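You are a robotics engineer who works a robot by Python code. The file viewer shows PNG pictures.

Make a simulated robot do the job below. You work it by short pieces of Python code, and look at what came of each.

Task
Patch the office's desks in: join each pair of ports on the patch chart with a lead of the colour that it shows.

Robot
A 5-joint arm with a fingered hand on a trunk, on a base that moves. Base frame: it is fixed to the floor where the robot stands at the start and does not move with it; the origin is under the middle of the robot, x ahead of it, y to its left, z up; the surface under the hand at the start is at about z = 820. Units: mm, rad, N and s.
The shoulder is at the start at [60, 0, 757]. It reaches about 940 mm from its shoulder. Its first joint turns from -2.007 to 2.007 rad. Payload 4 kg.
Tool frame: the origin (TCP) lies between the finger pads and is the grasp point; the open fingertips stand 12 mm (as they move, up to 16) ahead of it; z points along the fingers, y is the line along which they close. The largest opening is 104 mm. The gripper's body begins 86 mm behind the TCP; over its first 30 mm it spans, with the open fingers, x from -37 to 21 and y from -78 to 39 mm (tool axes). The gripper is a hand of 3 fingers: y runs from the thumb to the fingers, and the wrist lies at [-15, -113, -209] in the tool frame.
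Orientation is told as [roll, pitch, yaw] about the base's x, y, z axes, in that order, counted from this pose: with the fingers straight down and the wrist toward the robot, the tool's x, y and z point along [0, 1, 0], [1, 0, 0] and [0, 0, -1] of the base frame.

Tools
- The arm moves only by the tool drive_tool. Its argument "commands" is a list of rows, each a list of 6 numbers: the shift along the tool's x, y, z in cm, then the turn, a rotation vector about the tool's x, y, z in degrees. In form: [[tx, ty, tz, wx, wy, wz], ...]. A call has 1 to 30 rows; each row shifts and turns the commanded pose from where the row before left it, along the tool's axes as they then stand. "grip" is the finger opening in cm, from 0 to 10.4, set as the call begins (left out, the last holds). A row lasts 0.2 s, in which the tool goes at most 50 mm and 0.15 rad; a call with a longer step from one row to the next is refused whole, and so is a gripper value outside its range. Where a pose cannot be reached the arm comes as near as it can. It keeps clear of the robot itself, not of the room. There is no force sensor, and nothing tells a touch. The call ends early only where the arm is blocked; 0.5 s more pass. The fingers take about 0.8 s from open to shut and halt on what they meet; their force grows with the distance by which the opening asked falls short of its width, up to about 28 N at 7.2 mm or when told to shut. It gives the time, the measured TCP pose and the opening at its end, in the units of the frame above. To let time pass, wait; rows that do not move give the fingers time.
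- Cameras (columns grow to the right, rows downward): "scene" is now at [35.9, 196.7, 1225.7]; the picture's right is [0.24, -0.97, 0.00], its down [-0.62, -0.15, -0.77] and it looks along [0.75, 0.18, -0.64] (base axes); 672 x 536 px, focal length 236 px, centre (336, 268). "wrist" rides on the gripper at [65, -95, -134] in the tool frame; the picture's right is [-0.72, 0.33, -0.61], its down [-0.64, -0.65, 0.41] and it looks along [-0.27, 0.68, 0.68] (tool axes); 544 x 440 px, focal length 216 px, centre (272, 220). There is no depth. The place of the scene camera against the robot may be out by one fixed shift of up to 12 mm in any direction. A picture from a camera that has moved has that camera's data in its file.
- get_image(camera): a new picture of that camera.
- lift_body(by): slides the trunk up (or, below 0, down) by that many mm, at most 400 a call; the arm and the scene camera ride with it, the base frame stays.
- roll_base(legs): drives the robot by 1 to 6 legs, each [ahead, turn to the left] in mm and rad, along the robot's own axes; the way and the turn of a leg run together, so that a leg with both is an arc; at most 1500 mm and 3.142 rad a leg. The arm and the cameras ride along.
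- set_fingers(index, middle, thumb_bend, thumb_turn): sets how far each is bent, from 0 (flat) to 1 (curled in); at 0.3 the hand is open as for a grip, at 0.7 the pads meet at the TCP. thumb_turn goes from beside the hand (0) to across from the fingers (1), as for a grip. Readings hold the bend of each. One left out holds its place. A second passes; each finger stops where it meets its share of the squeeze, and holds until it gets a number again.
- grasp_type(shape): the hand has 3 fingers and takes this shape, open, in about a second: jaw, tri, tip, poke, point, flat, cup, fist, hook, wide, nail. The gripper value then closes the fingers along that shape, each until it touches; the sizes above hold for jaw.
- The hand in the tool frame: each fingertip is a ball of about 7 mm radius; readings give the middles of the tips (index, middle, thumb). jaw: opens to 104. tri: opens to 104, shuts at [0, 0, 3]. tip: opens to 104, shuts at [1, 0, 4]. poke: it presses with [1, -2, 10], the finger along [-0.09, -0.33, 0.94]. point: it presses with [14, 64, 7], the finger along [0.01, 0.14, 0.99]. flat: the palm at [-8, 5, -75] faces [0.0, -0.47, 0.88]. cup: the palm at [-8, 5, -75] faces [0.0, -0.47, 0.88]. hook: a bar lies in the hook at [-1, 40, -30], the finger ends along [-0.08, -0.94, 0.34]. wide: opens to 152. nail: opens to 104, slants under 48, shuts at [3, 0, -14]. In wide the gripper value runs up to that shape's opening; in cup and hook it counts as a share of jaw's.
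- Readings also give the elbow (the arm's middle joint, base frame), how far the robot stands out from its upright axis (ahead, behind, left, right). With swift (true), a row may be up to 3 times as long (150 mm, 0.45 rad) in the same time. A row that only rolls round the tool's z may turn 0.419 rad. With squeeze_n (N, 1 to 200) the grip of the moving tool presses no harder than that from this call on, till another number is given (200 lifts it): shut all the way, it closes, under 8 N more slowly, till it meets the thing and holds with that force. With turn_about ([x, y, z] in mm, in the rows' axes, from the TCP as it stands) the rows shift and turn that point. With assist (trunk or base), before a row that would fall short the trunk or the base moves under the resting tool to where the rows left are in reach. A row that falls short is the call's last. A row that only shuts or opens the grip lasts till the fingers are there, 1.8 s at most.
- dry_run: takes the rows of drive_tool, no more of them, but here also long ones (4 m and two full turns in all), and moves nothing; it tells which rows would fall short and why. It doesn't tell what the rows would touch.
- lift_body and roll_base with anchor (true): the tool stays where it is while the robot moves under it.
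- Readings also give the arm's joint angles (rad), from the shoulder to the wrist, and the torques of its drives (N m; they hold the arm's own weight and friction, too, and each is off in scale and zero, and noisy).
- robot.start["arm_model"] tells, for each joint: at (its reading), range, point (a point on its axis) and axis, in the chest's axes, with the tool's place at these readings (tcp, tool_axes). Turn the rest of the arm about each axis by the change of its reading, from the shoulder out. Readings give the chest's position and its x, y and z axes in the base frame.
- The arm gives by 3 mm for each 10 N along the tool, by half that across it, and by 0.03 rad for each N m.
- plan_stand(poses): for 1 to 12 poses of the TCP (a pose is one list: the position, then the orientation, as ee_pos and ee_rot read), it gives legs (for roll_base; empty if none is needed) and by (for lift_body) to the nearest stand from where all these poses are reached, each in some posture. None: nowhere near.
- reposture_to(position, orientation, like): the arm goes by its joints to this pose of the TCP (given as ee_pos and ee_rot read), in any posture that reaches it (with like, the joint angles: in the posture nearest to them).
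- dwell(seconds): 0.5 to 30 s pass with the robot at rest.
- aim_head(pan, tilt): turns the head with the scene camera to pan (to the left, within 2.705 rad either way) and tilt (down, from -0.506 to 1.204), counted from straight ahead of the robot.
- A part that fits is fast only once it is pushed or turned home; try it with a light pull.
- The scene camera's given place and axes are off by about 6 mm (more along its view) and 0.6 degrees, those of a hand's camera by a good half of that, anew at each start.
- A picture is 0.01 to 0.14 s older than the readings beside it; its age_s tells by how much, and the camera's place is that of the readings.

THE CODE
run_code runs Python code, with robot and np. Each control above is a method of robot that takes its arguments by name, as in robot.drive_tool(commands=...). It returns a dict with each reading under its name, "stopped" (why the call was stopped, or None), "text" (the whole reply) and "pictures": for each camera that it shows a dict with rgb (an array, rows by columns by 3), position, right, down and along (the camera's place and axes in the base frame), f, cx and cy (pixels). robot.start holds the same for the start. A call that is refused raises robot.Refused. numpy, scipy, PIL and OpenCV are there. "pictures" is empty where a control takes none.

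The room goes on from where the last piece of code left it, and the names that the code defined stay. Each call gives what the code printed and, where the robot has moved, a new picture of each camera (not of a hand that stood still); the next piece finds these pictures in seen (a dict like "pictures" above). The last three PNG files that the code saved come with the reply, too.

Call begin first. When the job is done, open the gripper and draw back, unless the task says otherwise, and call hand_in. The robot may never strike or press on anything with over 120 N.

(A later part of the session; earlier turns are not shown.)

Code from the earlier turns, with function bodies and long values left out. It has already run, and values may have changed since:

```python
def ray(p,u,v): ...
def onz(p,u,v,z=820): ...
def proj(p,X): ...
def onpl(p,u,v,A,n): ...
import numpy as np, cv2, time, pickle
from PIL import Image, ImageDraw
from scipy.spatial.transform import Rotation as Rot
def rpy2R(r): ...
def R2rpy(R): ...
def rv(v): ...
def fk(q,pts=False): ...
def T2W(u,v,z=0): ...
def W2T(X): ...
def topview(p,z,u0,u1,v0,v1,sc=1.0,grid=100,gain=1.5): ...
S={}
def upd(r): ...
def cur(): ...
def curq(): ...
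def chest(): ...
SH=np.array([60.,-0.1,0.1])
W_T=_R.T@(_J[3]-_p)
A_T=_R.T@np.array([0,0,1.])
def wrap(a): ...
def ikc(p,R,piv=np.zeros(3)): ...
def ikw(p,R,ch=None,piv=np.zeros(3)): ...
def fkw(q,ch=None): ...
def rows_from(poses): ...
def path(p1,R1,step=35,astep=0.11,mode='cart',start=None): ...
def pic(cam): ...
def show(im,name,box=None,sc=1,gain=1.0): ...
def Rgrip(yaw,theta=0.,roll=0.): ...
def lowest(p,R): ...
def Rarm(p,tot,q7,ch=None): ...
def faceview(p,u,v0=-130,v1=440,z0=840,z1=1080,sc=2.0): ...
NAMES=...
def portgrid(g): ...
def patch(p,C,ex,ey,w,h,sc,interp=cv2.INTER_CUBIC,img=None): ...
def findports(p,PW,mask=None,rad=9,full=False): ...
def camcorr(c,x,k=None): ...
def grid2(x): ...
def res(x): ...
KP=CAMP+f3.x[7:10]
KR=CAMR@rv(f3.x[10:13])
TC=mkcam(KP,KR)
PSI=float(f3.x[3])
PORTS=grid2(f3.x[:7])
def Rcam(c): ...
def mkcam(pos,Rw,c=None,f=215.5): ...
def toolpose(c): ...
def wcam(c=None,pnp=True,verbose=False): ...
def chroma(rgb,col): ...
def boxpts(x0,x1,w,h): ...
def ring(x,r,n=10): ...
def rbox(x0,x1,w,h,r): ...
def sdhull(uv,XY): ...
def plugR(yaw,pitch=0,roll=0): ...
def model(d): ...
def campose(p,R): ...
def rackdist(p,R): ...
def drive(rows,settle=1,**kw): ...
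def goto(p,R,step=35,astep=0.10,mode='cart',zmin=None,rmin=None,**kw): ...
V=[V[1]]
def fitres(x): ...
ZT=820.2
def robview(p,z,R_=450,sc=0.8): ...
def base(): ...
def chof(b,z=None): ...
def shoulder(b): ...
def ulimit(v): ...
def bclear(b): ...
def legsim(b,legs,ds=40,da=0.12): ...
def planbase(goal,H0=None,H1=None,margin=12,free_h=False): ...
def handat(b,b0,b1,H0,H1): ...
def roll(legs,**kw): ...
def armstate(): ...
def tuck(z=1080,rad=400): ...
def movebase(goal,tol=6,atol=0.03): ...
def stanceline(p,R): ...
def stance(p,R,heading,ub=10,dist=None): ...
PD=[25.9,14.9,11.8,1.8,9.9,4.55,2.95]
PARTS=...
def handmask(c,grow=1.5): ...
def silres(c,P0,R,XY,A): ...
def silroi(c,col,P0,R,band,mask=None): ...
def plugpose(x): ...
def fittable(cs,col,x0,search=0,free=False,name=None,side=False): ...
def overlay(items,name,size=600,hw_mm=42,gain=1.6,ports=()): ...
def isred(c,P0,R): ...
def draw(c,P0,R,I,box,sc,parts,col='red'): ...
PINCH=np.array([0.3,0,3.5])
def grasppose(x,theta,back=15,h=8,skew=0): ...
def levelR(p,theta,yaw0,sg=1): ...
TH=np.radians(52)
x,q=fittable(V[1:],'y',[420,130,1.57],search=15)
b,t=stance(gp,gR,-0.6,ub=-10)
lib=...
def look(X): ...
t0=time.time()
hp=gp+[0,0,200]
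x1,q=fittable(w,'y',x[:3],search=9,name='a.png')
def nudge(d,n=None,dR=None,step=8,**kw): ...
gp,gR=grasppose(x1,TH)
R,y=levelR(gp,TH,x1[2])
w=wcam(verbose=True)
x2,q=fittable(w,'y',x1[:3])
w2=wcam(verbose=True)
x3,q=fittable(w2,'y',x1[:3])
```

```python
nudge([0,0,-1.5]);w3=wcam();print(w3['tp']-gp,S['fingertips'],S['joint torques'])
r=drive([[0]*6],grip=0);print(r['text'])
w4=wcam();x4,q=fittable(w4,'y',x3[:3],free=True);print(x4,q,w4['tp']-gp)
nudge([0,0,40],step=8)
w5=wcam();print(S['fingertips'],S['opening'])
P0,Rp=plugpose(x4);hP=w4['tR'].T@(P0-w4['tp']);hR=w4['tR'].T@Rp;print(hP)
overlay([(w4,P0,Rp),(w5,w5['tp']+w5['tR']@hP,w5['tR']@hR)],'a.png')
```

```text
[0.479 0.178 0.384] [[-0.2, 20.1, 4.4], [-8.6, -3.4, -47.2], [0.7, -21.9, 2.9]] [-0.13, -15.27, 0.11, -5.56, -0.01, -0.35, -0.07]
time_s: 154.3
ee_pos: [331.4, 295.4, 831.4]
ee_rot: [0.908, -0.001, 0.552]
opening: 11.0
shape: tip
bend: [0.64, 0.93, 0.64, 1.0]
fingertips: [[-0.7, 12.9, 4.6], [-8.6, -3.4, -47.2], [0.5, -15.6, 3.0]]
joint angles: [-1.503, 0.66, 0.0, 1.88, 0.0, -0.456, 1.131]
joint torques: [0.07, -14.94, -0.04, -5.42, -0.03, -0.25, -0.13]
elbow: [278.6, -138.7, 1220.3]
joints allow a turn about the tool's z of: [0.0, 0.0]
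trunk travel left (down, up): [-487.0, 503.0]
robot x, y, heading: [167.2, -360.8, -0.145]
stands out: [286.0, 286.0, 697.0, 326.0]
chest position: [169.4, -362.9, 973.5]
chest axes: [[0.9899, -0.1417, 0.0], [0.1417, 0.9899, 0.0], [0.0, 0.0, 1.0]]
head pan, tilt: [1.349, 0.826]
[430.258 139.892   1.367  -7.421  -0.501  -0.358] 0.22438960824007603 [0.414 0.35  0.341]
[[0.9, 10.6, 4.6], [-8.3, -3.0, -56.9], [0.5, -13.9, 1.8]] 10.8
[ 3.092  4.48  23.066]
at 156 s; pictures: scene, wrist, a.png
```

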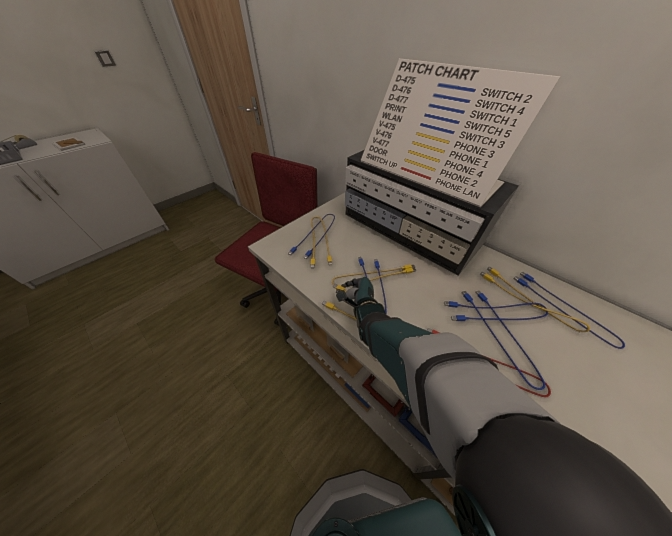

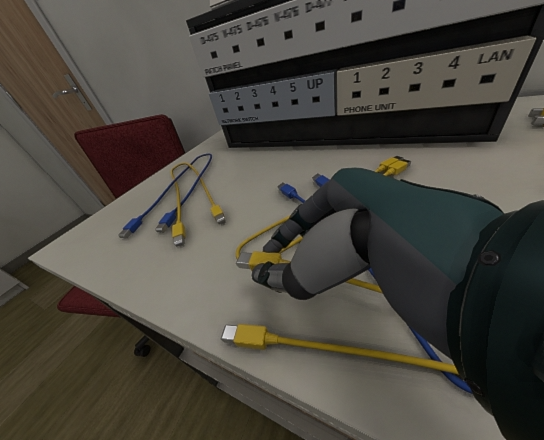

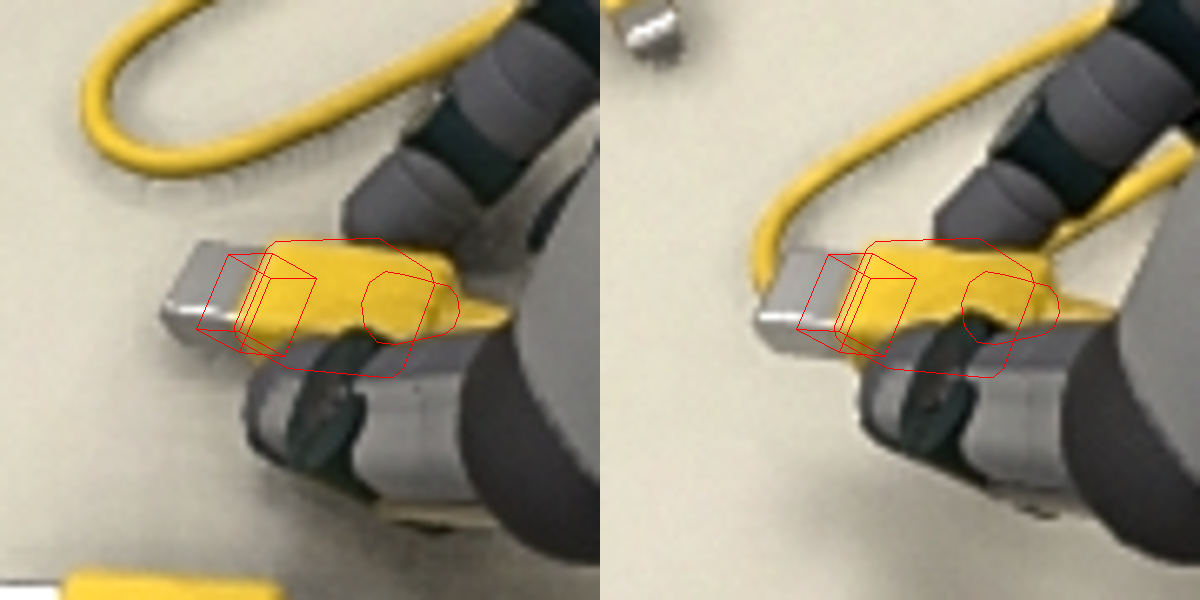

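```python
lib=r'''
def sig(x): return 1/(1+np.exp(np.clip(x,-30,30)))
def facepts(x0,x1,w,h):
    B=boxpts(x0,x1,w,h); return {(0,-1):B[:4],(0,1):B[4:],(1,-1):B[[0,1,4,5]],(1,1):B[[2,3,6,7]],(2,-1):B[::2],(2,1):B[1::2]}
NP_=[12.0,11.7,8.0,1.2,0.9]
def nosehull():
    L,W,H,cl,cw=NP_; return np.r_[rbox(-2,L-cl+0.5,W,H,0.5),boxpts(L-.01,L,W-2*cw,H-2*cw)]
NH=nosehull()
BF=facepts(-PD[0]+.5,-.5,PD[1]-1,PD[2]-1); NF=facepts(0,11.3,11.4,7.7)
def basis(c,P0,R,XY,vis,s=0.42,ports=()):
    pr=lambda m: proj(c,P0+m@R.T)
    cov=lambda m: sig(sdhull(pr(m),XY)/s)
    def faces(F,keys,sf):
        w=np.array([np.exp(-np.clip(sdhull(pr(F[k]),XY),-4,12)/(2*sf)) for k in keys]); return w/w.sum(0)
    nose=cov(NH);body=cov(PARTS[0]);boot=np.maximum(cov(PARTS[1]),cov(PARTS[2]))
    front=(0,1) in vis;nk=[k for k in vis if k!=(0,-1)]
    nw=faces(NF,nk,s);bw=faces(BF,vis,s*1.3)
    nb=list(nw*nose);side=[k for k in nk if k[0]>0]
    if len(side)==2:
        e=pr(np.array([[0,5.65*side[0][1],3.8*side[1][1]],[11,5.65*side[0][1],3.8*side[1][1]]]));d=e[1]-e[0];d/=np.linalg.norm(d)
        nb.append(nose*np.exp(-(((XY-e[0])@[-d[1],d[0]])/1.0)**2))
    layers=[(nose,nb),(body,list(bw*body)),(boot,[boot])]
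    if front: layers=layers[::-1]
    z=(XY-XY.mean(0))/30;B=[np.ones(len(XY)),z[:,0],z[:,1]]
    for i in ports:
        B.append(sig(sdhull(proj(c,PORTS[i]+T2W(np.zeros(4),np.array([-1,1,1,-1])*6.4,np.array([-1,-1,1,1])*4.5)),XY)/s))
    for a,bs in layers: B=[b*(1-a) for b in B]+bs
    return np.stack(B,1)
def fitfaces(c,col,P0,R,prior,mask=None,ports=(),band=3.0,iters=2,ref=None):
    "prior(P0,R) gives residuals in sigmas. gives P0,R,rms,cov (axes: plug frame, about the body's front)"
    img=c['rgb'].astype('f4');H,W=img.shape[:2];mask=handmask(c,1.0) if mask is None and H==440 else mask
    for it in range(iters):
        e=R.T@(c['position']-(P0-R[:,0]*8));vis=[(a,int(np.sign(e[a]))) for a in range(3) if abs(e[a])>(14,9,7)[a]]
        ms=[NH,PARTS[0],PARTS[1]];uv=proj(c,P0+np.vstack(ms)@R.T)
        b=np.r_[np.maximum(uv.min(0)-band-1,0),np.minimum(uv.max(0)+band+2,[W,H])].astype(int)
        yy,xx=np.mgrid[b[1]:b[3],b[0]:b[2]];XY=np.stack([xx+.5,yy+.5],-1)
        M=np.min([sdhull(proj(c,P0+m@R.T),XY) for m in ms],0)<band
        if mask is not None: M&=mask[b[1]:b[3],b[0]:b[2]]==0
        XY=XY[M];Y=img[b[1]:b[3],b[0]:b[2]][M];Y=Y/np.percentile(Y.max(1),90)*150;wt=np.ones(len(Y));Pb,Rb=P0,R
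        def pose(x): return Pb+Rb@x[:3],Rb@rv(x[3:])
        def ires(x):
            B=basis(c,*pose(x),XY,vis,ports=ports);Bw=B*wt[:,None]
            co=np.linalg.solve(Bw.T@Bw+1e-3*np.eye(B.shape[1]),Bw.T@(Y*wt[:,None]));return B@co-Y
        x=np.zeros(6)
        for k in range(8):
            r=ires(x);n=np.linalg.norm(r,axis=1);wt=1/np.sqrt(1+(n/25)**2)
            F=lambda x: np.r_[(ires(x)*wt[:,None]).ravel()/22,prior(*pose(x))]
            f0=F(x);hs=[.05]*3+[.003]*3;J=np.stack([(F(x+np.eye(6)[i]*hs[i])-f0)/hs[i] for i in range(6)],1)
            dx=-np.linalg.solve(J.T@J+np.diag([.05]*3+[20]*3),J.T@f0)
            for al in(1.5,1,.5,.2,0):
                if (F(x+al*dx)**2).sum()<=(f0**2).sum():break
            x=x+al*dx
            if np.abs(al*dx/hs).max()<0.3:break
        P0,R=pose(x)
    return P0,R,np.sqrt((n**2).mean()/3),np.linalg.inv(J.T@J)
def poseprior(Pa,Ra,sp,sa,at=-15):
    def f(P,R): return np.r_[Ra.T@(P+R[:,0]*at-Pa-Ra[:,0]*at)/sp,Rot.from_matrix(Ra.T@R).as_rotvec()/sa]
    return f
def toolcam(c): return mkcam(KP,KR,c)
def describe(hP,hR,theta=None):
    G=Rgrip(-PSI,TH if theta is None else theta);e=Rot.from_matrix(G@hR).as_euler('xyz',degrees=True)
    return 'front %s tip %s roll,pitch(down),yaw %s'%(np.round(G@(hP-PINCH),2),np.round(G@(hP+12*hR[:,0]-PINCH),2),np.round(e,1))
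'''
open('lib6.py','w').write(lib);exec(lib)
t0=time.time()
for c in V+[w2,w3]:
    P0,Rp=plugpose([425.4,137.5,1.669]);Pf,Rf,q,cv=fitfaces(c,'y',P0,Rp,poseprior(P0,Rp,[3,3,.3],[.02,.02,.2]))
    print(W2T(Pf),Rot.from_matrix(rv([0,0,-PSI])@Rf).as_euler('xyz'),q,np.sqrt(np.diag(cv)))
print(time.time()-t0)
hP0=w3['tR'].T@(Pf-w3['tp']);hR0=w3['tR'].T@Rf;print('before',describe(hP0,hR0))
items=[(toolcam(w3),hP0,hR0)]
for c in(w4,w5):
    hP,hR,q,cv=fitfaces(toolcam(c),'y',hP0,hR0,poseprior(hP0,hR0,[1,1,.4],[.05,.05,.05]));print(describe(hP,hR),q,np.sqrt(np.diag(cv)));items.append((toolcam(c),hP,hR))
overlay(items,'a.png',hw_mm=28,size=560)
```

```text
[425.06  137.935 826.79 ] [-0.103 -0.047  1.739] 12.014411758412926 [0.038 0.047 0.07  0.004 0.004 0.003]
[425.279 137.322 824.795] [-0.014  0.029  1.673] 11.525287564687265 [0.038 0.028 0.223 0.007 0.01  0.001]
[425.037 138.158 826.823] [-0.043 -0.     1.672] 11.25607586439084 [0.075 0.133 0.219 0.005 0.008 0.005]
[425.649 138.002 825.873] [-0.015 -0.018  1.712] 12.133581521747786 [0.094 0.089 0.093 0.005 0.004 0.004]
[425.417 137.827 825.289] [0.043 0.011 1.652] 7.516357138790424 [0.058 0.097 0.331 0.008 0.013 0.004]
[424.967 137.383 825.784] [-0.015  0.023  1.7  ] 11.780397191473142 [0.17  0.213 0.273 0.011 0.009 0.007]
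[424.949 137.578 825.752] [-0.019  0.023  1.707] 10.664880659715024 [0.17  0.215 0.272 0.011 0.009 0.007]
3.8837335109710693
before front [15.53  0.99 -2.81] tip [27.52  1.45 -3.07] roll,pitch(down),yaw [-1.1  1.2  2.2]
front [15.53  0.87 -3.19] tip [27.49  1.66 -3.86] roll,pitch(down),yaw [-1.6  3.2  3.8] 14.153034015842554 [0.23  0.272 0.348 0.018 0.012 0.009]
front [15.46  1.96 -2.04] tip [27.44  2.59 -1.68] roll,pitch(down),yaw [-0.7 -1.7  3. ] 18.40180343929503 [0.167 0.234 0.331 0.017 0.013 0.01 ]
at 156 s; pictures: a.png
```

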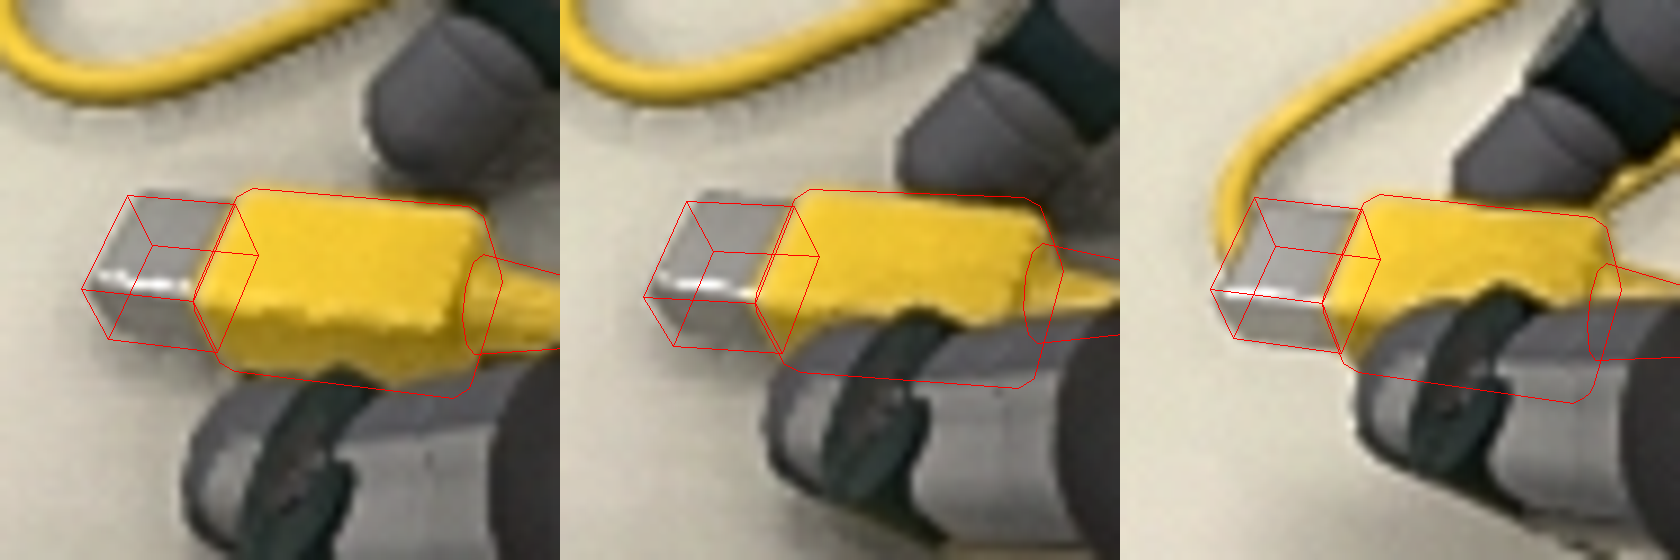

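```python
lib=r'''
def radial(p): e=W2T(p)[:2]-shoulder(base()); return np.arctan2(e[1],e[0])
def lev(p,theta=None): return levelR(p,TH if theta is None else theta,radial(p)+0.76)[0]
def carry(goal,H1,H0=None,z=960,Rf=None,ds=150,dsw=140,verbose=True):
    Rf=Rf or lev; b0=base();H0=W2T(cur()[0])[:2] if H0 is None else np.array(H0,float);goal=np.array(goal,float)
    legs=planbase(goal,H0,H1)
    if verbose: print('legs',np.round(legs,2).tolist())
    plan=b0.copy()
    for k,(d,a) in enumerate(legs):
        plan=legsim(plan,[(d,a)])[-1];b=base()
        if d==0:
            a=wrap(plan[2]-b[2]) if abs(a)<3 else a
            if k+1<len(legs) and k+2<len(legs) and abs(legs[k+1][0])>150:
                nxt=legsim(plan,[legs[k+1]])[-1];e=(nxt[:2]-b[:2])*np.sign(legs[k+1][0]);a=wrap(np.arctan2(e[1],e[0])-b[2])
        else: d=(plan[:2]-b[:2])@[np.cos(b[2]),np.sin(b[2])]
        rad=np.linalg.norm(handat(b,b0,goal,H0,H1)-b[:2]);n=int(max(abs(d)/ds,abs(a)*rad/dsw))+1
        for i in range(n):
            b=base();bm=legsim(b,[(d/n/2,a/n/2)])[-1];h=handat(bm,b0,goal,H0,H1)
            cm,Cm=chof(bm);c,C=chof(b);p=c+C@Cm.T@(T2W(h[0],h[1],z)-cm)
            if np.linalg.norm(p-cur()[0])>15: goto(p,Rf(p),zmin=z-60,rmin=25,step=40,settle=0)
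            if bclear(legsim(b,[(d/n,a/n)])[-1])<3: raise RuntimeError('base too near')
            roll([(d/n,a/n)])
    return base()
def insertpose(i,hP,hR,gap):
    "tool pose with the nose tip gap mm before port i"
    R=plugR(0)@hR.T; return PORTS[i]-T2W(gap+12,0,0)-R@hP,R
'''
open('lib7.py','w').write(lib);exec(lib)
G_=Rgrip(-PSI,TH);hP=PINCH+G_.T@[15.5,1.2,-2.7];hR=G_.T@rv([0,0,0.01])
i=NAMES.index('P4');p,R=insertpose(i,hP,hR,0);goal,t=stance(p,R,0,ub=25);print(goal,t)
t0=time.time()
p=cur()[0]+[0,0,90];goto(p,lev(p),step=20)
p=T2W(600,60,960);goto(p,lev(p),step=25,rmin=40)
print(carry(goal,(610,60)),goal,time.time()-t0)
look(PORTS[i])
```

```text
[ 25.    540.413   0.   ] 638.9105276645322
legs [[-200.0, 0.0], [0.0, 1.63], [337.36, 0.0], [0.0, -2.45], [-544.89, 0.0], [0.0, 1.41], [110.0, 0.0]]
[ 25.29  538.134   0.001] [ 25.    540.413   0.   ] 210.82253980636597
at 266 s; pictures: scene, wrist
```

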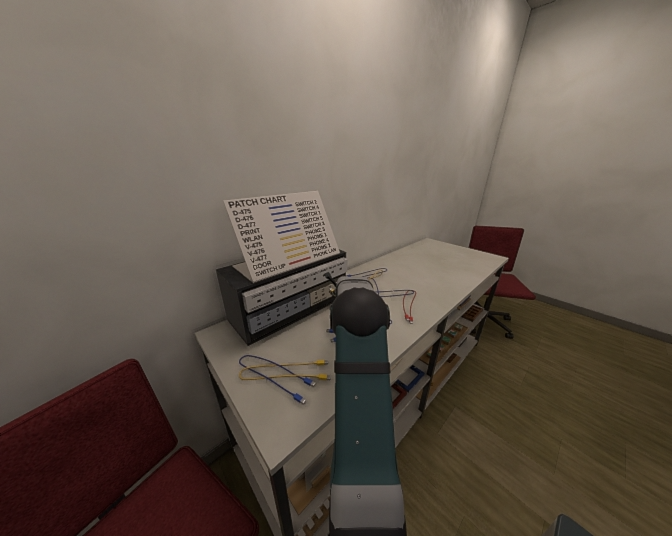

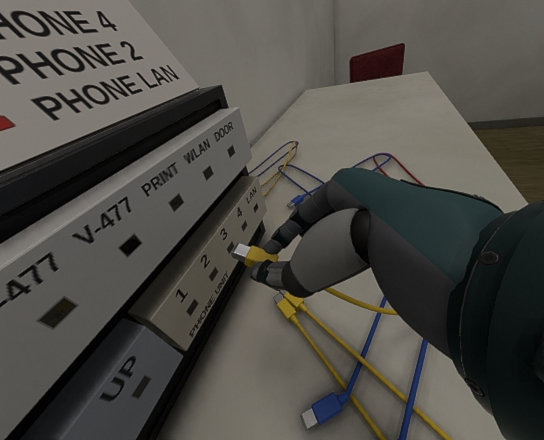

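```python
print(W2T(cur()[0]),S['fingertips'],S['opening'],curq())
w6=wcam(verbose=True)
p=T2W(640,-160,920);
try:
    goto(p,lev(p),rmin=30,zmin=860)
except Exception as e:
    print(e);p=T2W(590,-90,920);goto(p,lev(p),rmin=30,zmin=860)
w7=wcam(verbose=True)
items=[]
for c in(w6,w7):
    hP1,hR1,q,cv=fitfaces(toolcam(c),'y',hP,hR,poseprior(hP,hR,[1,.5,.5],[.05,.04,.04]));print(describe(hP1,hR1),q);items.append((toolcam(c),hP1,hR1))
overlay([(toolcam(w5),hP,hR)]+items,'a.png',hw_mm=28,size=560)
```

```text
[666.457  60.51  961.1  ] [[1.3, 9.4, 3.9], [-7.2, -3.2, -59.1], [1.8, -13.3, 3.5]] 9.6 [ 0.74   0.609  1.511 -0.038  1.131]
pnp 11 [-0.946  0.016  0.1  ] [-0.371  1.19  -1.357] rms 0.03786096145782892
front [18.6  -1.06  1.69] tip [30.39 -1.76  3.81] roll,pitch(down),yaw [  1.1 -10.2  -3.4] 23.081564524367536
front [18.29 -0.87  1.59] tip [30.06 -1.54  3.84] roll,pitch(down),yaw [ -2.  -10.8  -3.2] 20.05419659003016
at 268 s; pictures: scene, wrist, a.png
```

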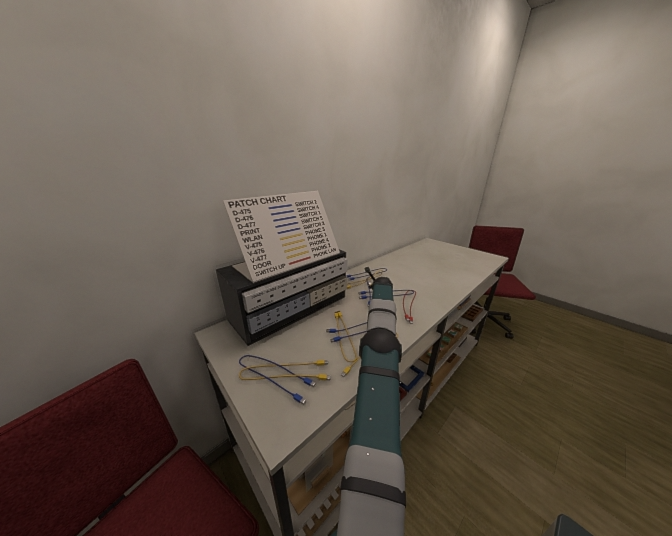

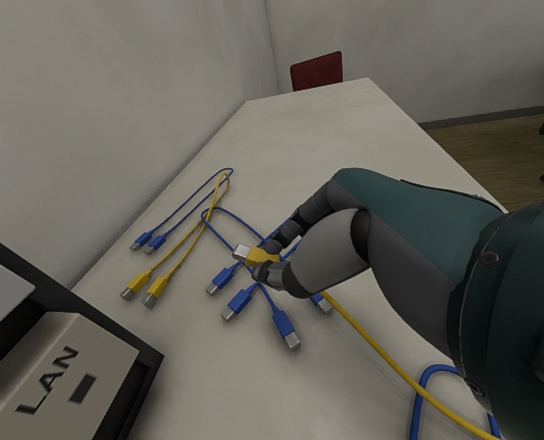

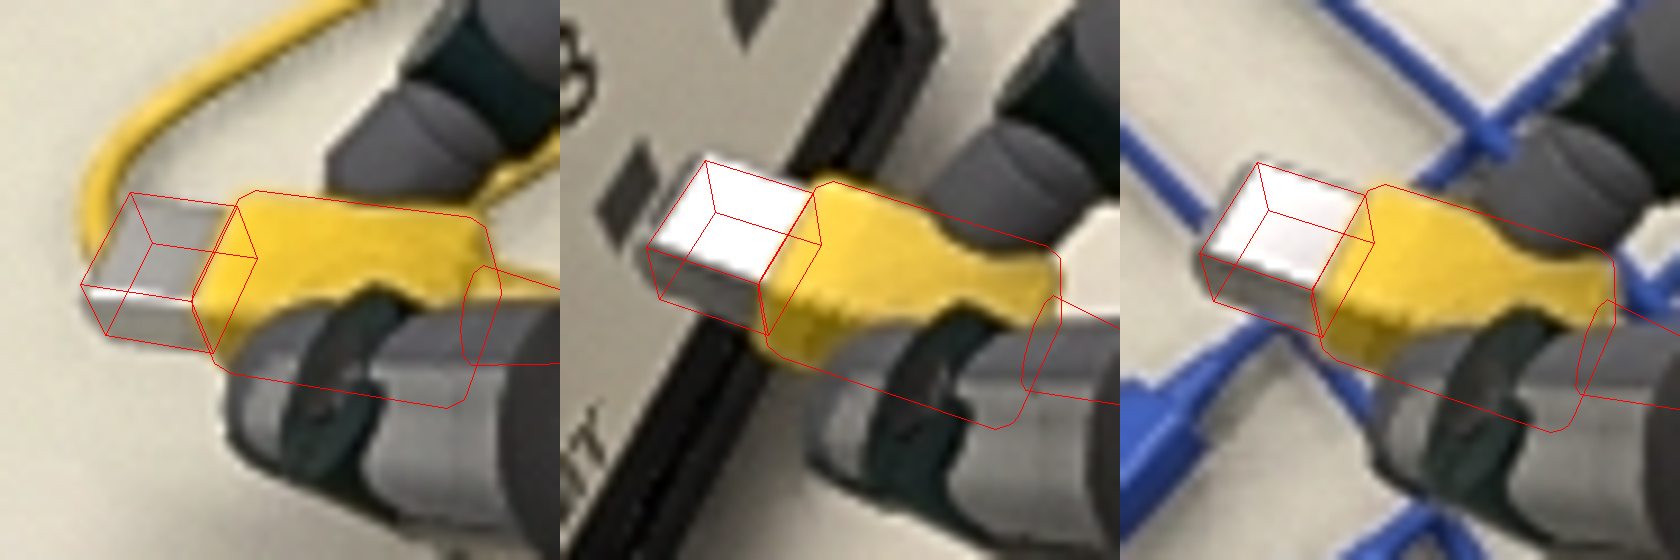

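```python
for c in(w6,w7):
    hP2,hR2,q,cv=fitfaces(toolcam(c),'y',hP1,hR1,poseprior(hP,hR,[3,.7,3],[.3,.3,.2]),iters=3);print(describe(hP2,hR2),q,np.sqrt(np.diag(cv)))
overlay([(toolcam(c),hP2,hR2)],'a.png',hw_mm=28,size=560)
s_=pic('scene')
a=topview(s_,823,340,780,-300,560,1.0,100,1.5);b_=topview(w6,823,340,780,-300,560,1.0,100,1.5)
show(np.vstack([a,b_]),'b.png')
```

```text
front [17.75 -0.24  3.3 ] tip [29.46 -1.16  5.77] roll,pitch(down),yaw [ -1.  -11.9  -4.5] 24.52923903939885 [0.305 0.401 0.638 0.017 0.014 0.01 ]
front [17.81 -0.24  2.37] tip [29.56 -0.8   4.74] roll,pitch(down),yaw [ -1.6 -11.4  -2.8] 19.82345520898857 [0.3   0.404 0.669 0.019 0.022 0.014]
at 268 s; pictures: a.png, b.png
```

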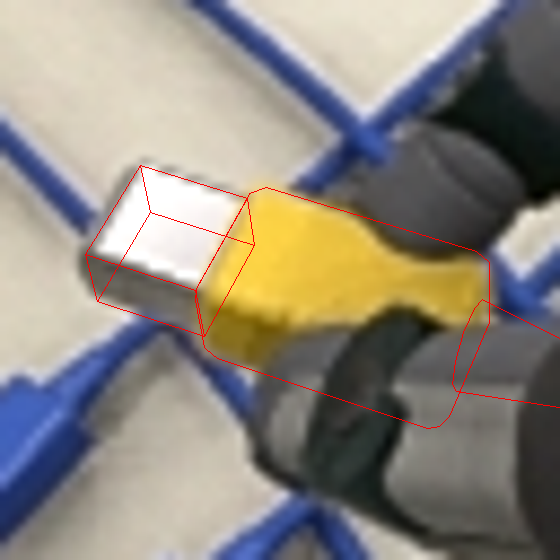

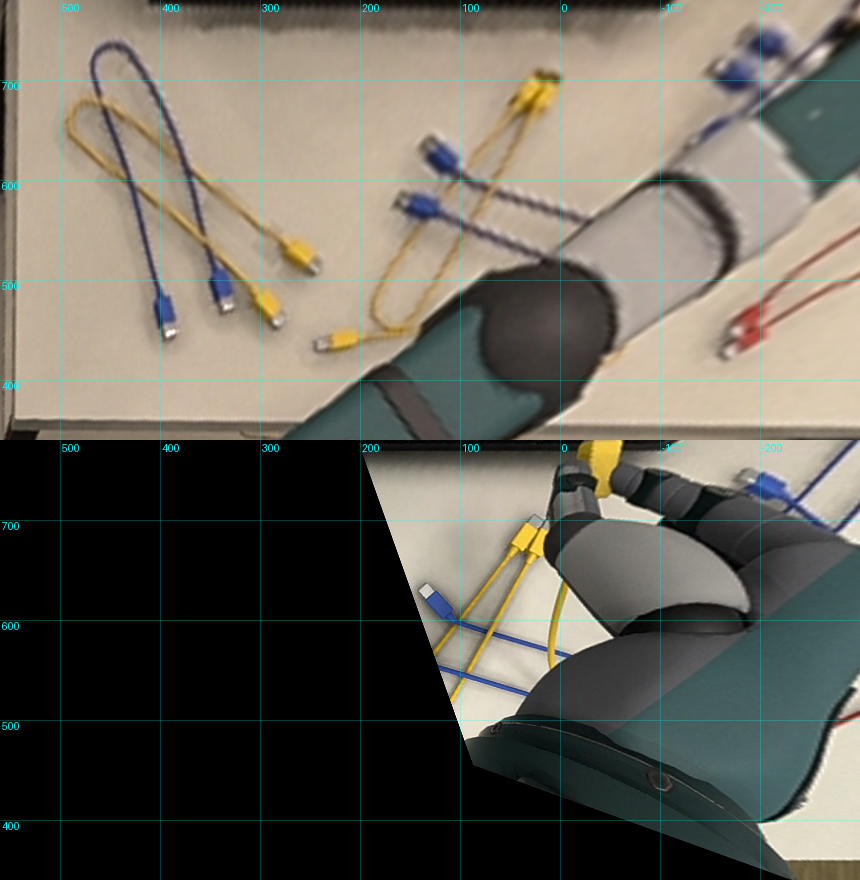

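```python
p=T2W(655,-45,900);goto(p,lev(p),step=25,rmin=20)
w8=wcam();hP2,hR2,q,cv=fitfaces(toolcam(w8),'y',hP2,hR2,poseprior(hP,hR,[3,.7,3],[.3,.3,.2]));print(describe(hP2,hR2),q,S['opening'])
p=T2W(655,-45,ZT+25);goto(p,lev(p),step=15)
w=wcam();nudge([0,0,ZT+11+2-w['tp'][2]],step=5)
w9=wcam();print(W2T(w9['tp']))
drive([[0]*6]*2,grip=2.8)
w10=wcam();P0=w9['tp']+w9['tR']@hP2;x,q=fittable(w10,'y',np.r_[W2T(P0)[:2],0],search=9);print(x,q,levelR(cur()[0],TH,0)[1])
overlay([(toolcam(w8),hP2,hR2),(toolcam(w9),hP2,hR2),(w10,)+plugpose(x)],'a.png',hw_mm=28,size=560)
```

```text
front [18.5  -1.02  3.84] tip [30.13 -2.07  6.59] roll,pitch(down),yaw [  0.8 -13.2  -5.1] 18.601588538576596 11.4
[653.751 -45.162 833.487]
[675.542 -46.266  -0.049   0.      0.      0.   ] 0.12923705836190236 -0.08256122262500343
at 274 s; pictures: scene, wrist, a.png
```

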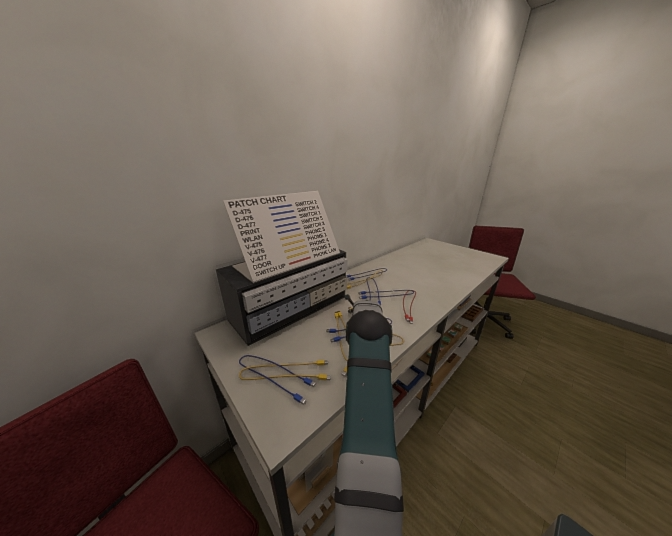

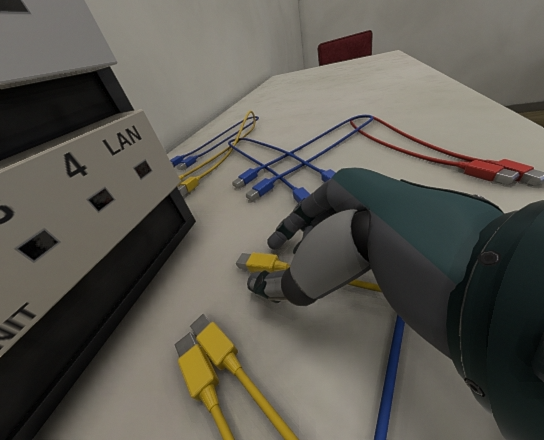

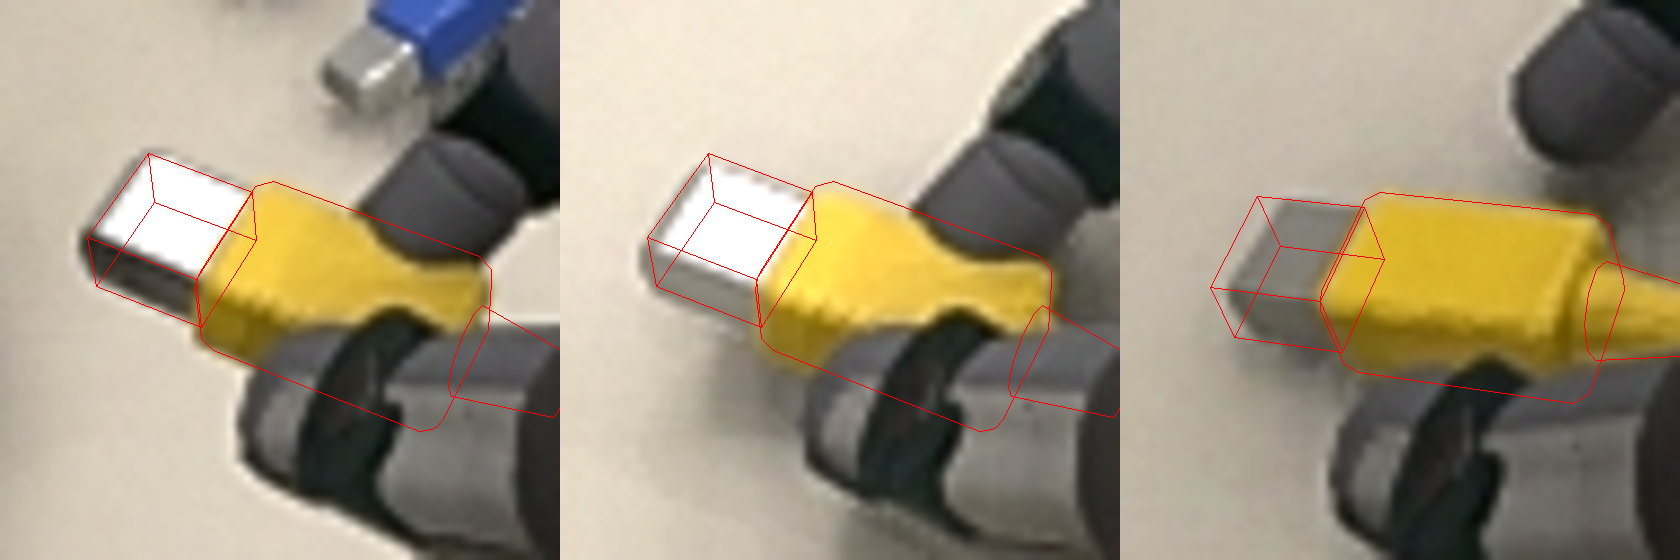

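```python
p=T2W(640,-60,ZT+50);goto(p,lev(p),step=20);wa=wcam(verbose=True)
p=T2W(640,-110,ZT+45);goto(p,Rarm(p,2.0,0.0),zmin=835,rmin=15);wb=wcam(verbose=True)
x,q=fittable([w10,wa,wb],'y',x[:3],free=True,name='a.png');print(x,q)
```

```text
pnp 3 [-1.267 -0.004 -0.34 ] [-0.082 -0.039  0.097] rms 0.02714525141442852
pnp 2 [-0.576 -1.033  1.002] [ 0.251 -0.261 -0.137] rms 0.041101884867250686
[675.329 -47.33   -0.178  -1.335  -0.152  -0.017] 0.11048599112526881
at 278 s; pictures: scene, wrist, a.png
```

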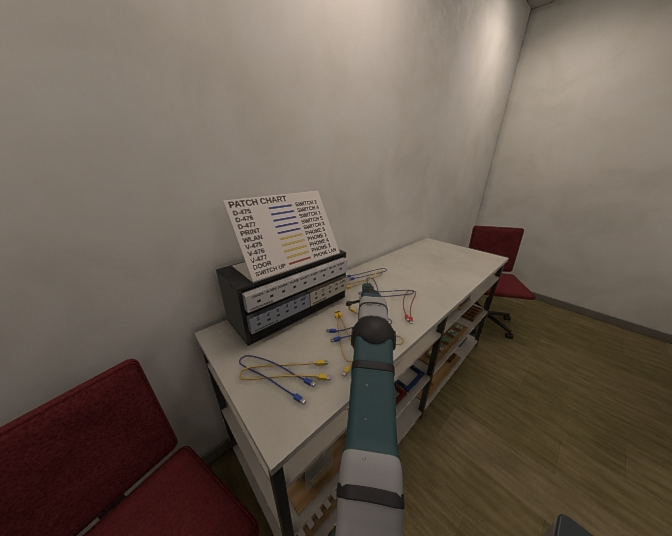

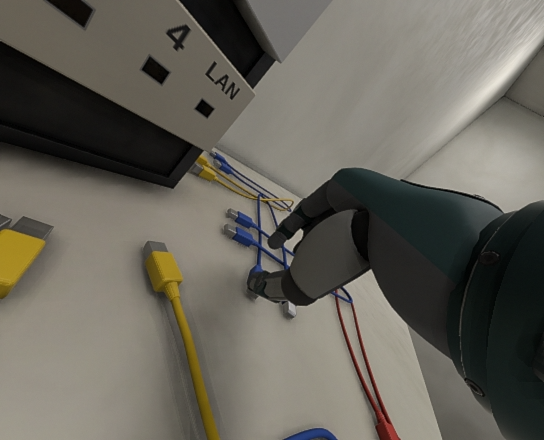

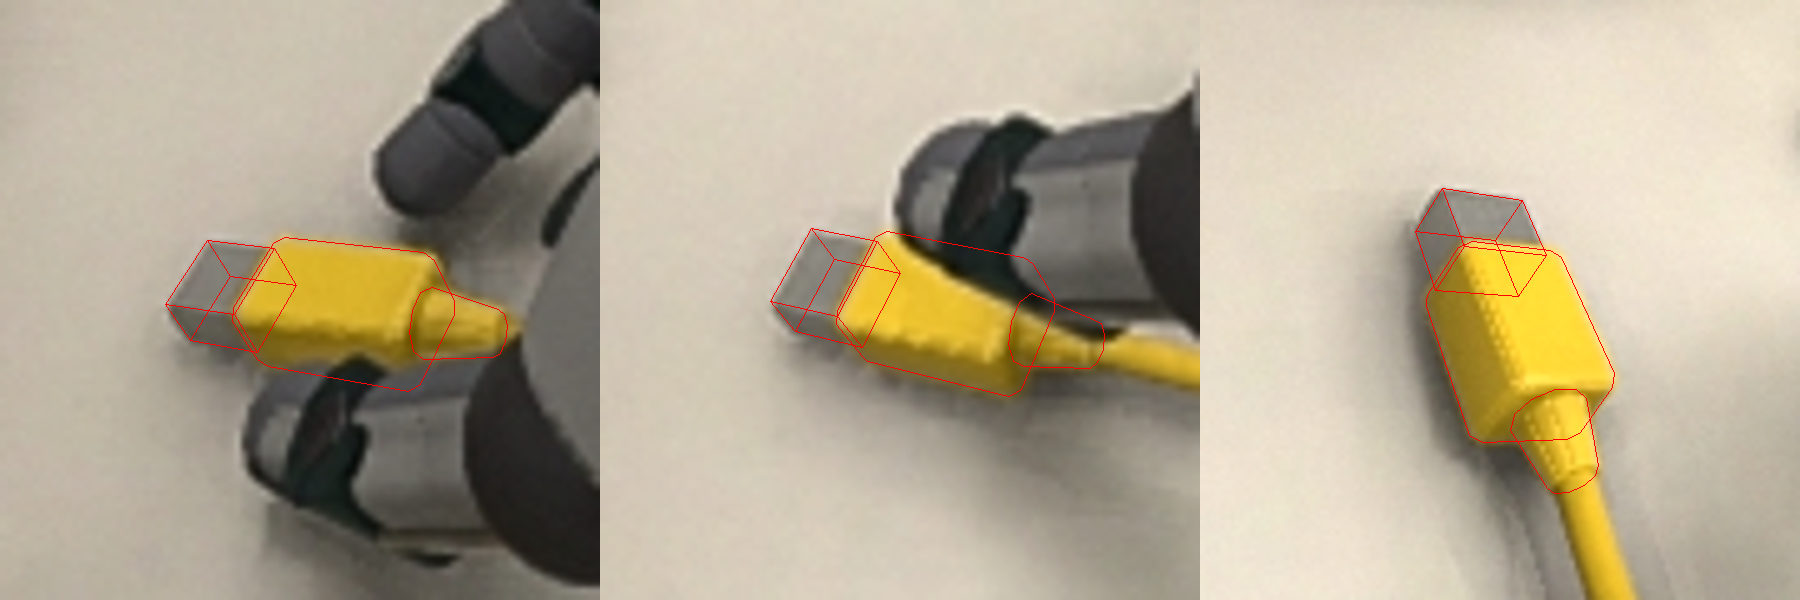

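```python
lib=r'''
def Gp(theta,skew=0.,rb=0.):
    "tool axes in the plug's frame"
    return rv([-rb,0,0])@rv([0,0,skew])@Rgrip(-PSI,theta)
def graspR(pc,Rp,theta,rb=0.05,ch=None):
    sk=0.
    for _ in range(30):
        R=Rp@Gp(theta,sk,rb);c,C=ch or chest();sh=c+C@SH;a=R@A_T;e=pc+R@(W_T-PINCH-A_T*((W_T-PINCH)@A_T))-sh
        d=wrap(np.arctan2(e[1],e[0])-np.arctan2(a[1],a[0]));sk+=d*0.9
        if abs(d)<1e-5:break
    return Rp@Gp(theta,sk,rb),sk
def descp(hP,hR):
    "the hand as the plug sees it"
    pin=hR.T@(PINCH-hP);y=hR.T@[0,1,0];z=hR.T@[0,0,1]
    return 'pinch %s skew %.1f roll %.1f lean %.1f'%(np.round(pin,2),np.degrees(np.arctan2(y[0],-y[1])),np.degrees(np.arcsin(y[2])),np.degrees(np.arccos(-z[2])))
'''
open('lib7.py','a').write(lib);exec(lib)
P0,Rp=plugpose(x);pc=P0-Rp[:,0]*15;print(W2T(pc));pc[2]=max(pc[2],ZT+7.6)
R,sk=graspR(pc,Rp,np.radians(54));print(np.degrees(sk))
gp=pc-R@PINCH+T2W(0,-0.8,0)*0
goto(gp+[0,0,30],R,zmin=835,rmin=15)
w=wcam();nudge(gp+[0,0,8]-w['tp'],step=8);w=wcam();nudge(gp-w['tp'],step=4);w11=wcam();print(w11['tp']-gp,S['joint torques'],S['fingertips'])
x5,q=fittable([wb,wa,w11],'y',x,free=True);print(x5,q)
P0,Rp=plugpose(x5);hP0=w11['tR'].T@(P0-w11['tp']);hR0=w11['tR'].T@Rp;print(descp(hP0,hR0))
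drive([[0]*6]*3,grip=0,squeeze_n=14);print(S['fingertips'],S['opening']);ws=[w11,wcam()]
nudge([0,0,60],step=10);ws.append(wcam());print(S['fingertips'],S['opening'])
for k in range(2): upd(robot.dwell(seconds=8));ws.append(wcam());print(S['fingertips'],S['opening'])
items=[]
for c in ws:
    hP,hR,q,cv=fitfaces(toolcam(c),'y',hP0,hR0,poseprior(hP0,hR0,[1,.4,.8],[.03,.08,.015]));print(descp(hP,hR),np.round(proj(TC,hP+hR[:,0]*12),2),q);items.append((toolcam(c),hP0,hR0))
overlay(items,'a.png',hw_mm=28,size=380)
```

```text
[660.737 -44.7   827.035]
9.56781293698785
[-0.562 -0.025  1.662] [-0.3, -19.02, -0.09, -6.66, -0.03, -0.4, -0.07] [[0.2, 20.6, 3.6], [-8.7, -3.9, -47.8], [1.1, -20.5, 3.0]]
[675.189 -47.271  -0.183  -1.207  -0.155  -0.016] 0.11756420025067958
pinch [-15.74  -0.02   2.19] skew 9.8 roll 3.1 lean 54.1
[[1.0, 10.3, 4.4], [-9.8, -2.7, -54.2], [1.7, -14.3, 2.8]] 11.4
[[1.6, 11.4, 3.6], [-8.7, -2.2, -58.7], [1.2, -15.1, 3.4]] 9.9
[[1.6, 11.4, 3.6], [-8.7, -2.2, -58.7], [2.0, -15.2, 3.2]] 9.5
[[1.6, 11.4, 3.6], [-8.7, -2.2, -58.7], [2.0, -15.2, 3.2]] 9.5
pinch [-14.58  -0.19   1.59] skew 6.2 roll 2.5 lean 52.0 [242.57 255.21] 11.610122575060583
pinch [-16.16  -0.83   2.86] skew 8.2 roll 2.6 lean 52.3 [241.75 255.67] 18.772631997448475
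pinch [-15.48  -1.18   2.85] skew 4.7 roll 1.1 lean 52.2 [241.24 257.36] 18.18306926818179
pinch [-15.97  -0.96   2.62] skew 5.5 roll 2.7 lean 50.3 [240.64 255.96] 20.418652084260437
pinch [-15.93  -1.     2.59] skew 5.5 roll 2.5 lean 50.4 [240.68 256.02] 20.317599668878053
at 302 s; pictures: scene, wrist, a.png
```

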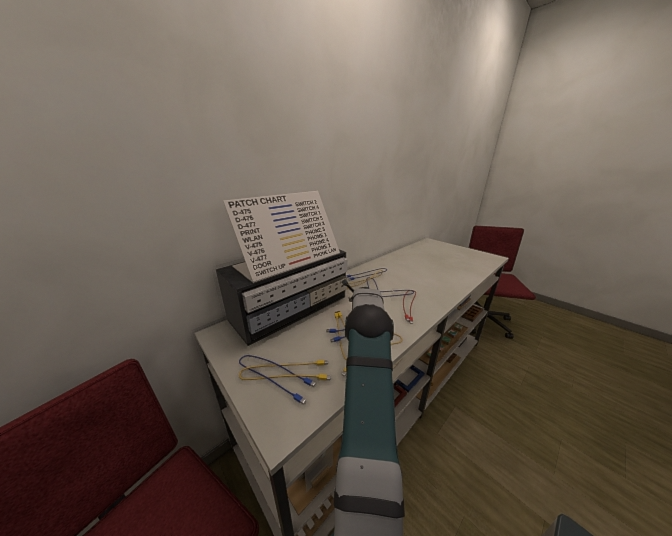

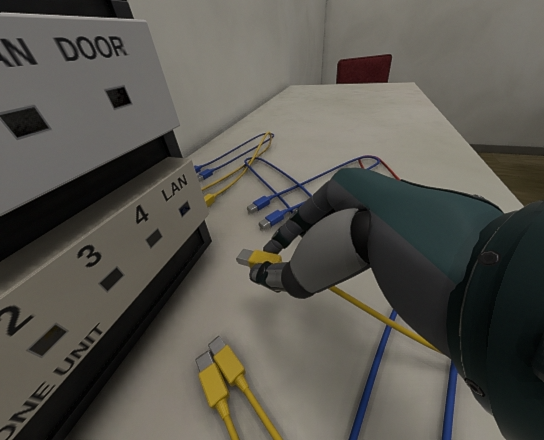

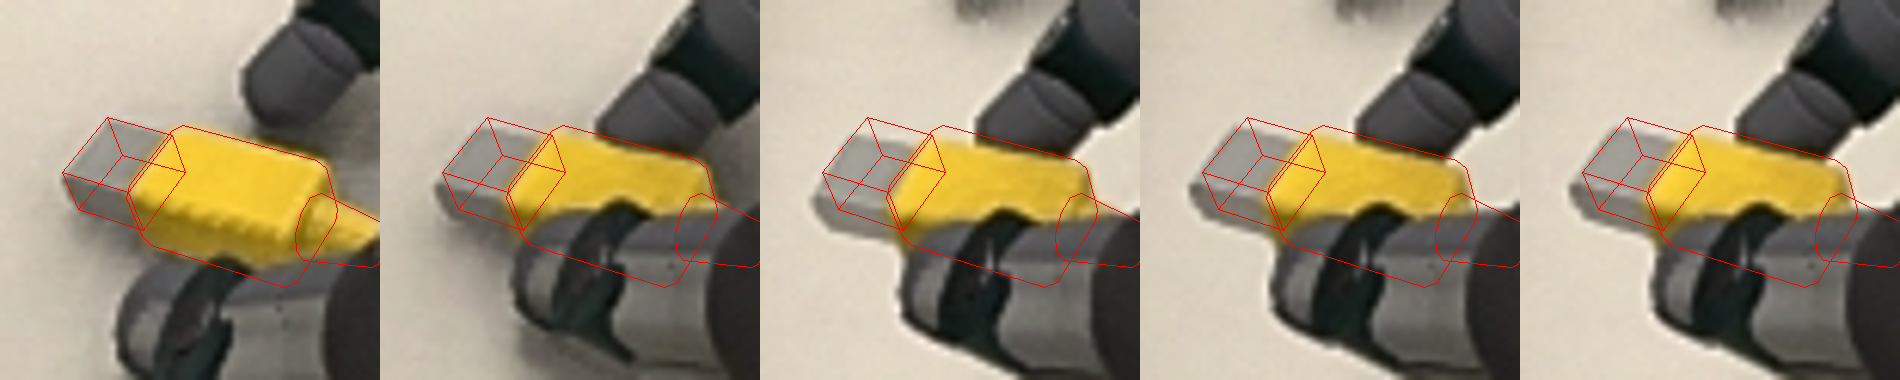

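```python
print(proj(TC,hP0+hR0[:,0]*12))
i=NAMES.index('P4');p,R=insertpose(i,hP,hR,3)
print(ikw(p,R),stance(p,R,0,ub=25),base())
c=toolcam(ws[-1])
a=overlay([(c,hP,hR)],None,size=900,hw_mm=24);ce=proj(c,hP-hR[:,0]*6).astype(int);hw=int(24*215.5/((hP-c['position'])@c['along']))
b_=show(c,None,np.r_[ce-hw,ce+hw],1,1.6).resize((900,900),Image.BICUBIC)
show(np.hstack([a,b_]),'a.png')
```

```text
[243.217 254.69 ]
(array([0.774, 0.936, 1.045, 0.095, 1.036]), True, array([[ 0.555,  0.472,  0.684],
       [ 0.354, -0.879,  0.32 ],
       [ 0.753,  0.065, -0.655]]), np.float64(0.06807993758817113)) (array([ 25.   , 452.887,   0.   ]), np.float64(580.7338547176911)) [ 25.336 538.      0.001]
at 302 s; pictures: a.png
```

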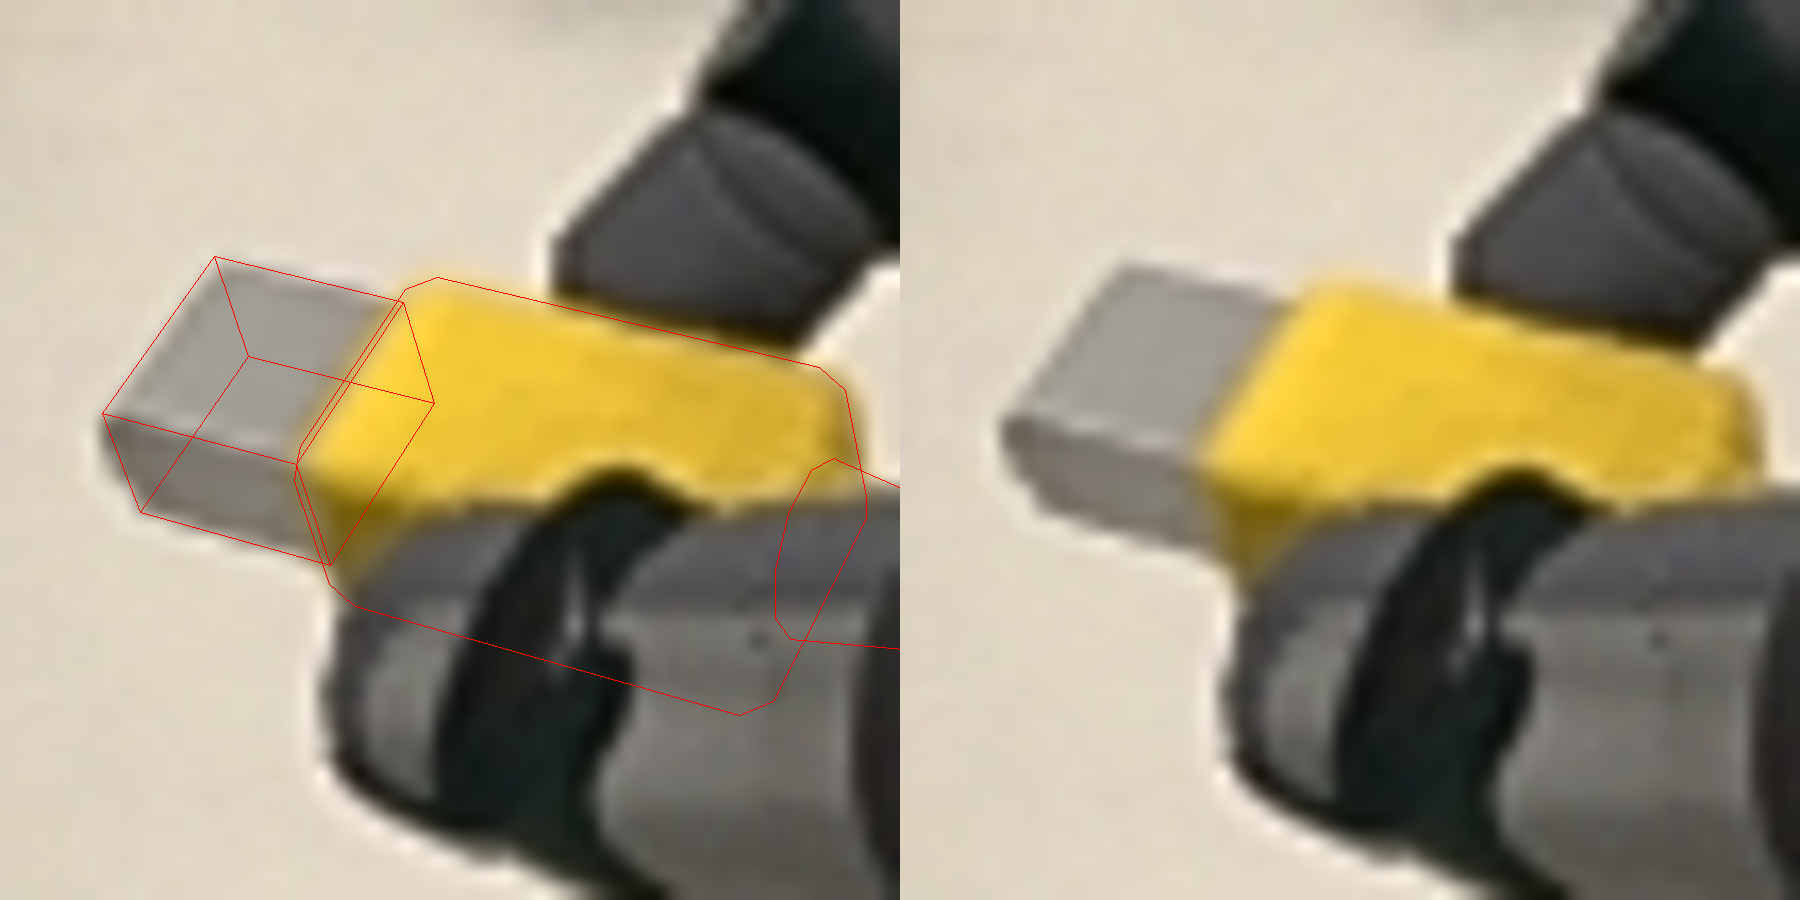

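```python
lib=r'''
def steplegs(legs,H,z,Rf=None,ds=120,dsw=120):
    Rf=Rf or lev
    for d,a in legs:
        b=base();rad=np.linalg.norm(np.array(H)-b[:2]);n=int(max(abs(d)/ds,abs(a)*rad/dsw))+1
        for i in range(n):
            b=base();bm=legsim(b,[(d/n/2,a/n/2)])[-1]
            cm,Cm=chof(bm);c,C=chof(b);p=c+C@Cm.T@(T2W(H[0],H[1],z)-cm)
            if np.linalg.norm(p-cur()[0])>15: goto(p,Rf(p),zmin=min(z,cur()[0][2])-40,rmin=15,step=40,settle=0)
            if bclear(legsim(b,[(d/n,a/n)])[-1])<3: raise RuntimeError('base too near')
            roll([(d/n,a/n)])
'''
open('lib7.py','a').write(lib);exec(lib)
t0=time.time()
steplegs([(-20,0),(0,-0.95)],(640,-10),915);print(base(),time.time()-t0)
print(ikw(p,R))
pp=T2W(650,-20,915);goto(pp,lev(pp));look(PORTS[i])
w=wcam();hPn,hRn,q,cv=fitfaces(toolcam(w),'y',hP,hR,poseprior(hP,hR,[1,.4,.8],[.03,.08,.03]));print(descp(hPn,hRn),np.round(proj(TC,hPn+hRn[:,0]*12),2),q)
overlay([(toolcam(w),hPn,hRn)],'a.png',hw_mm=24)
```

```text
[  6.281 538.425  -0.952] 23.55631422996521
(array([-0.256,  0.947,  1.028,  0.101,  1.073]), True, array([[ 0.526,  0.523,  0.67 ],
       [ 0.362, -0.851,  0.38 ],
       [ 0.769,  0.043, -0.637]]), np.float64(-6.636661518145139e-05))
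pinch [-15.89  -1.03   2.21] skew 2.0 roll 0.9 lean 45.8 [239.  255.5] 17.504470819972063
at 322 s; pictures: scene, wrist, a.png
```

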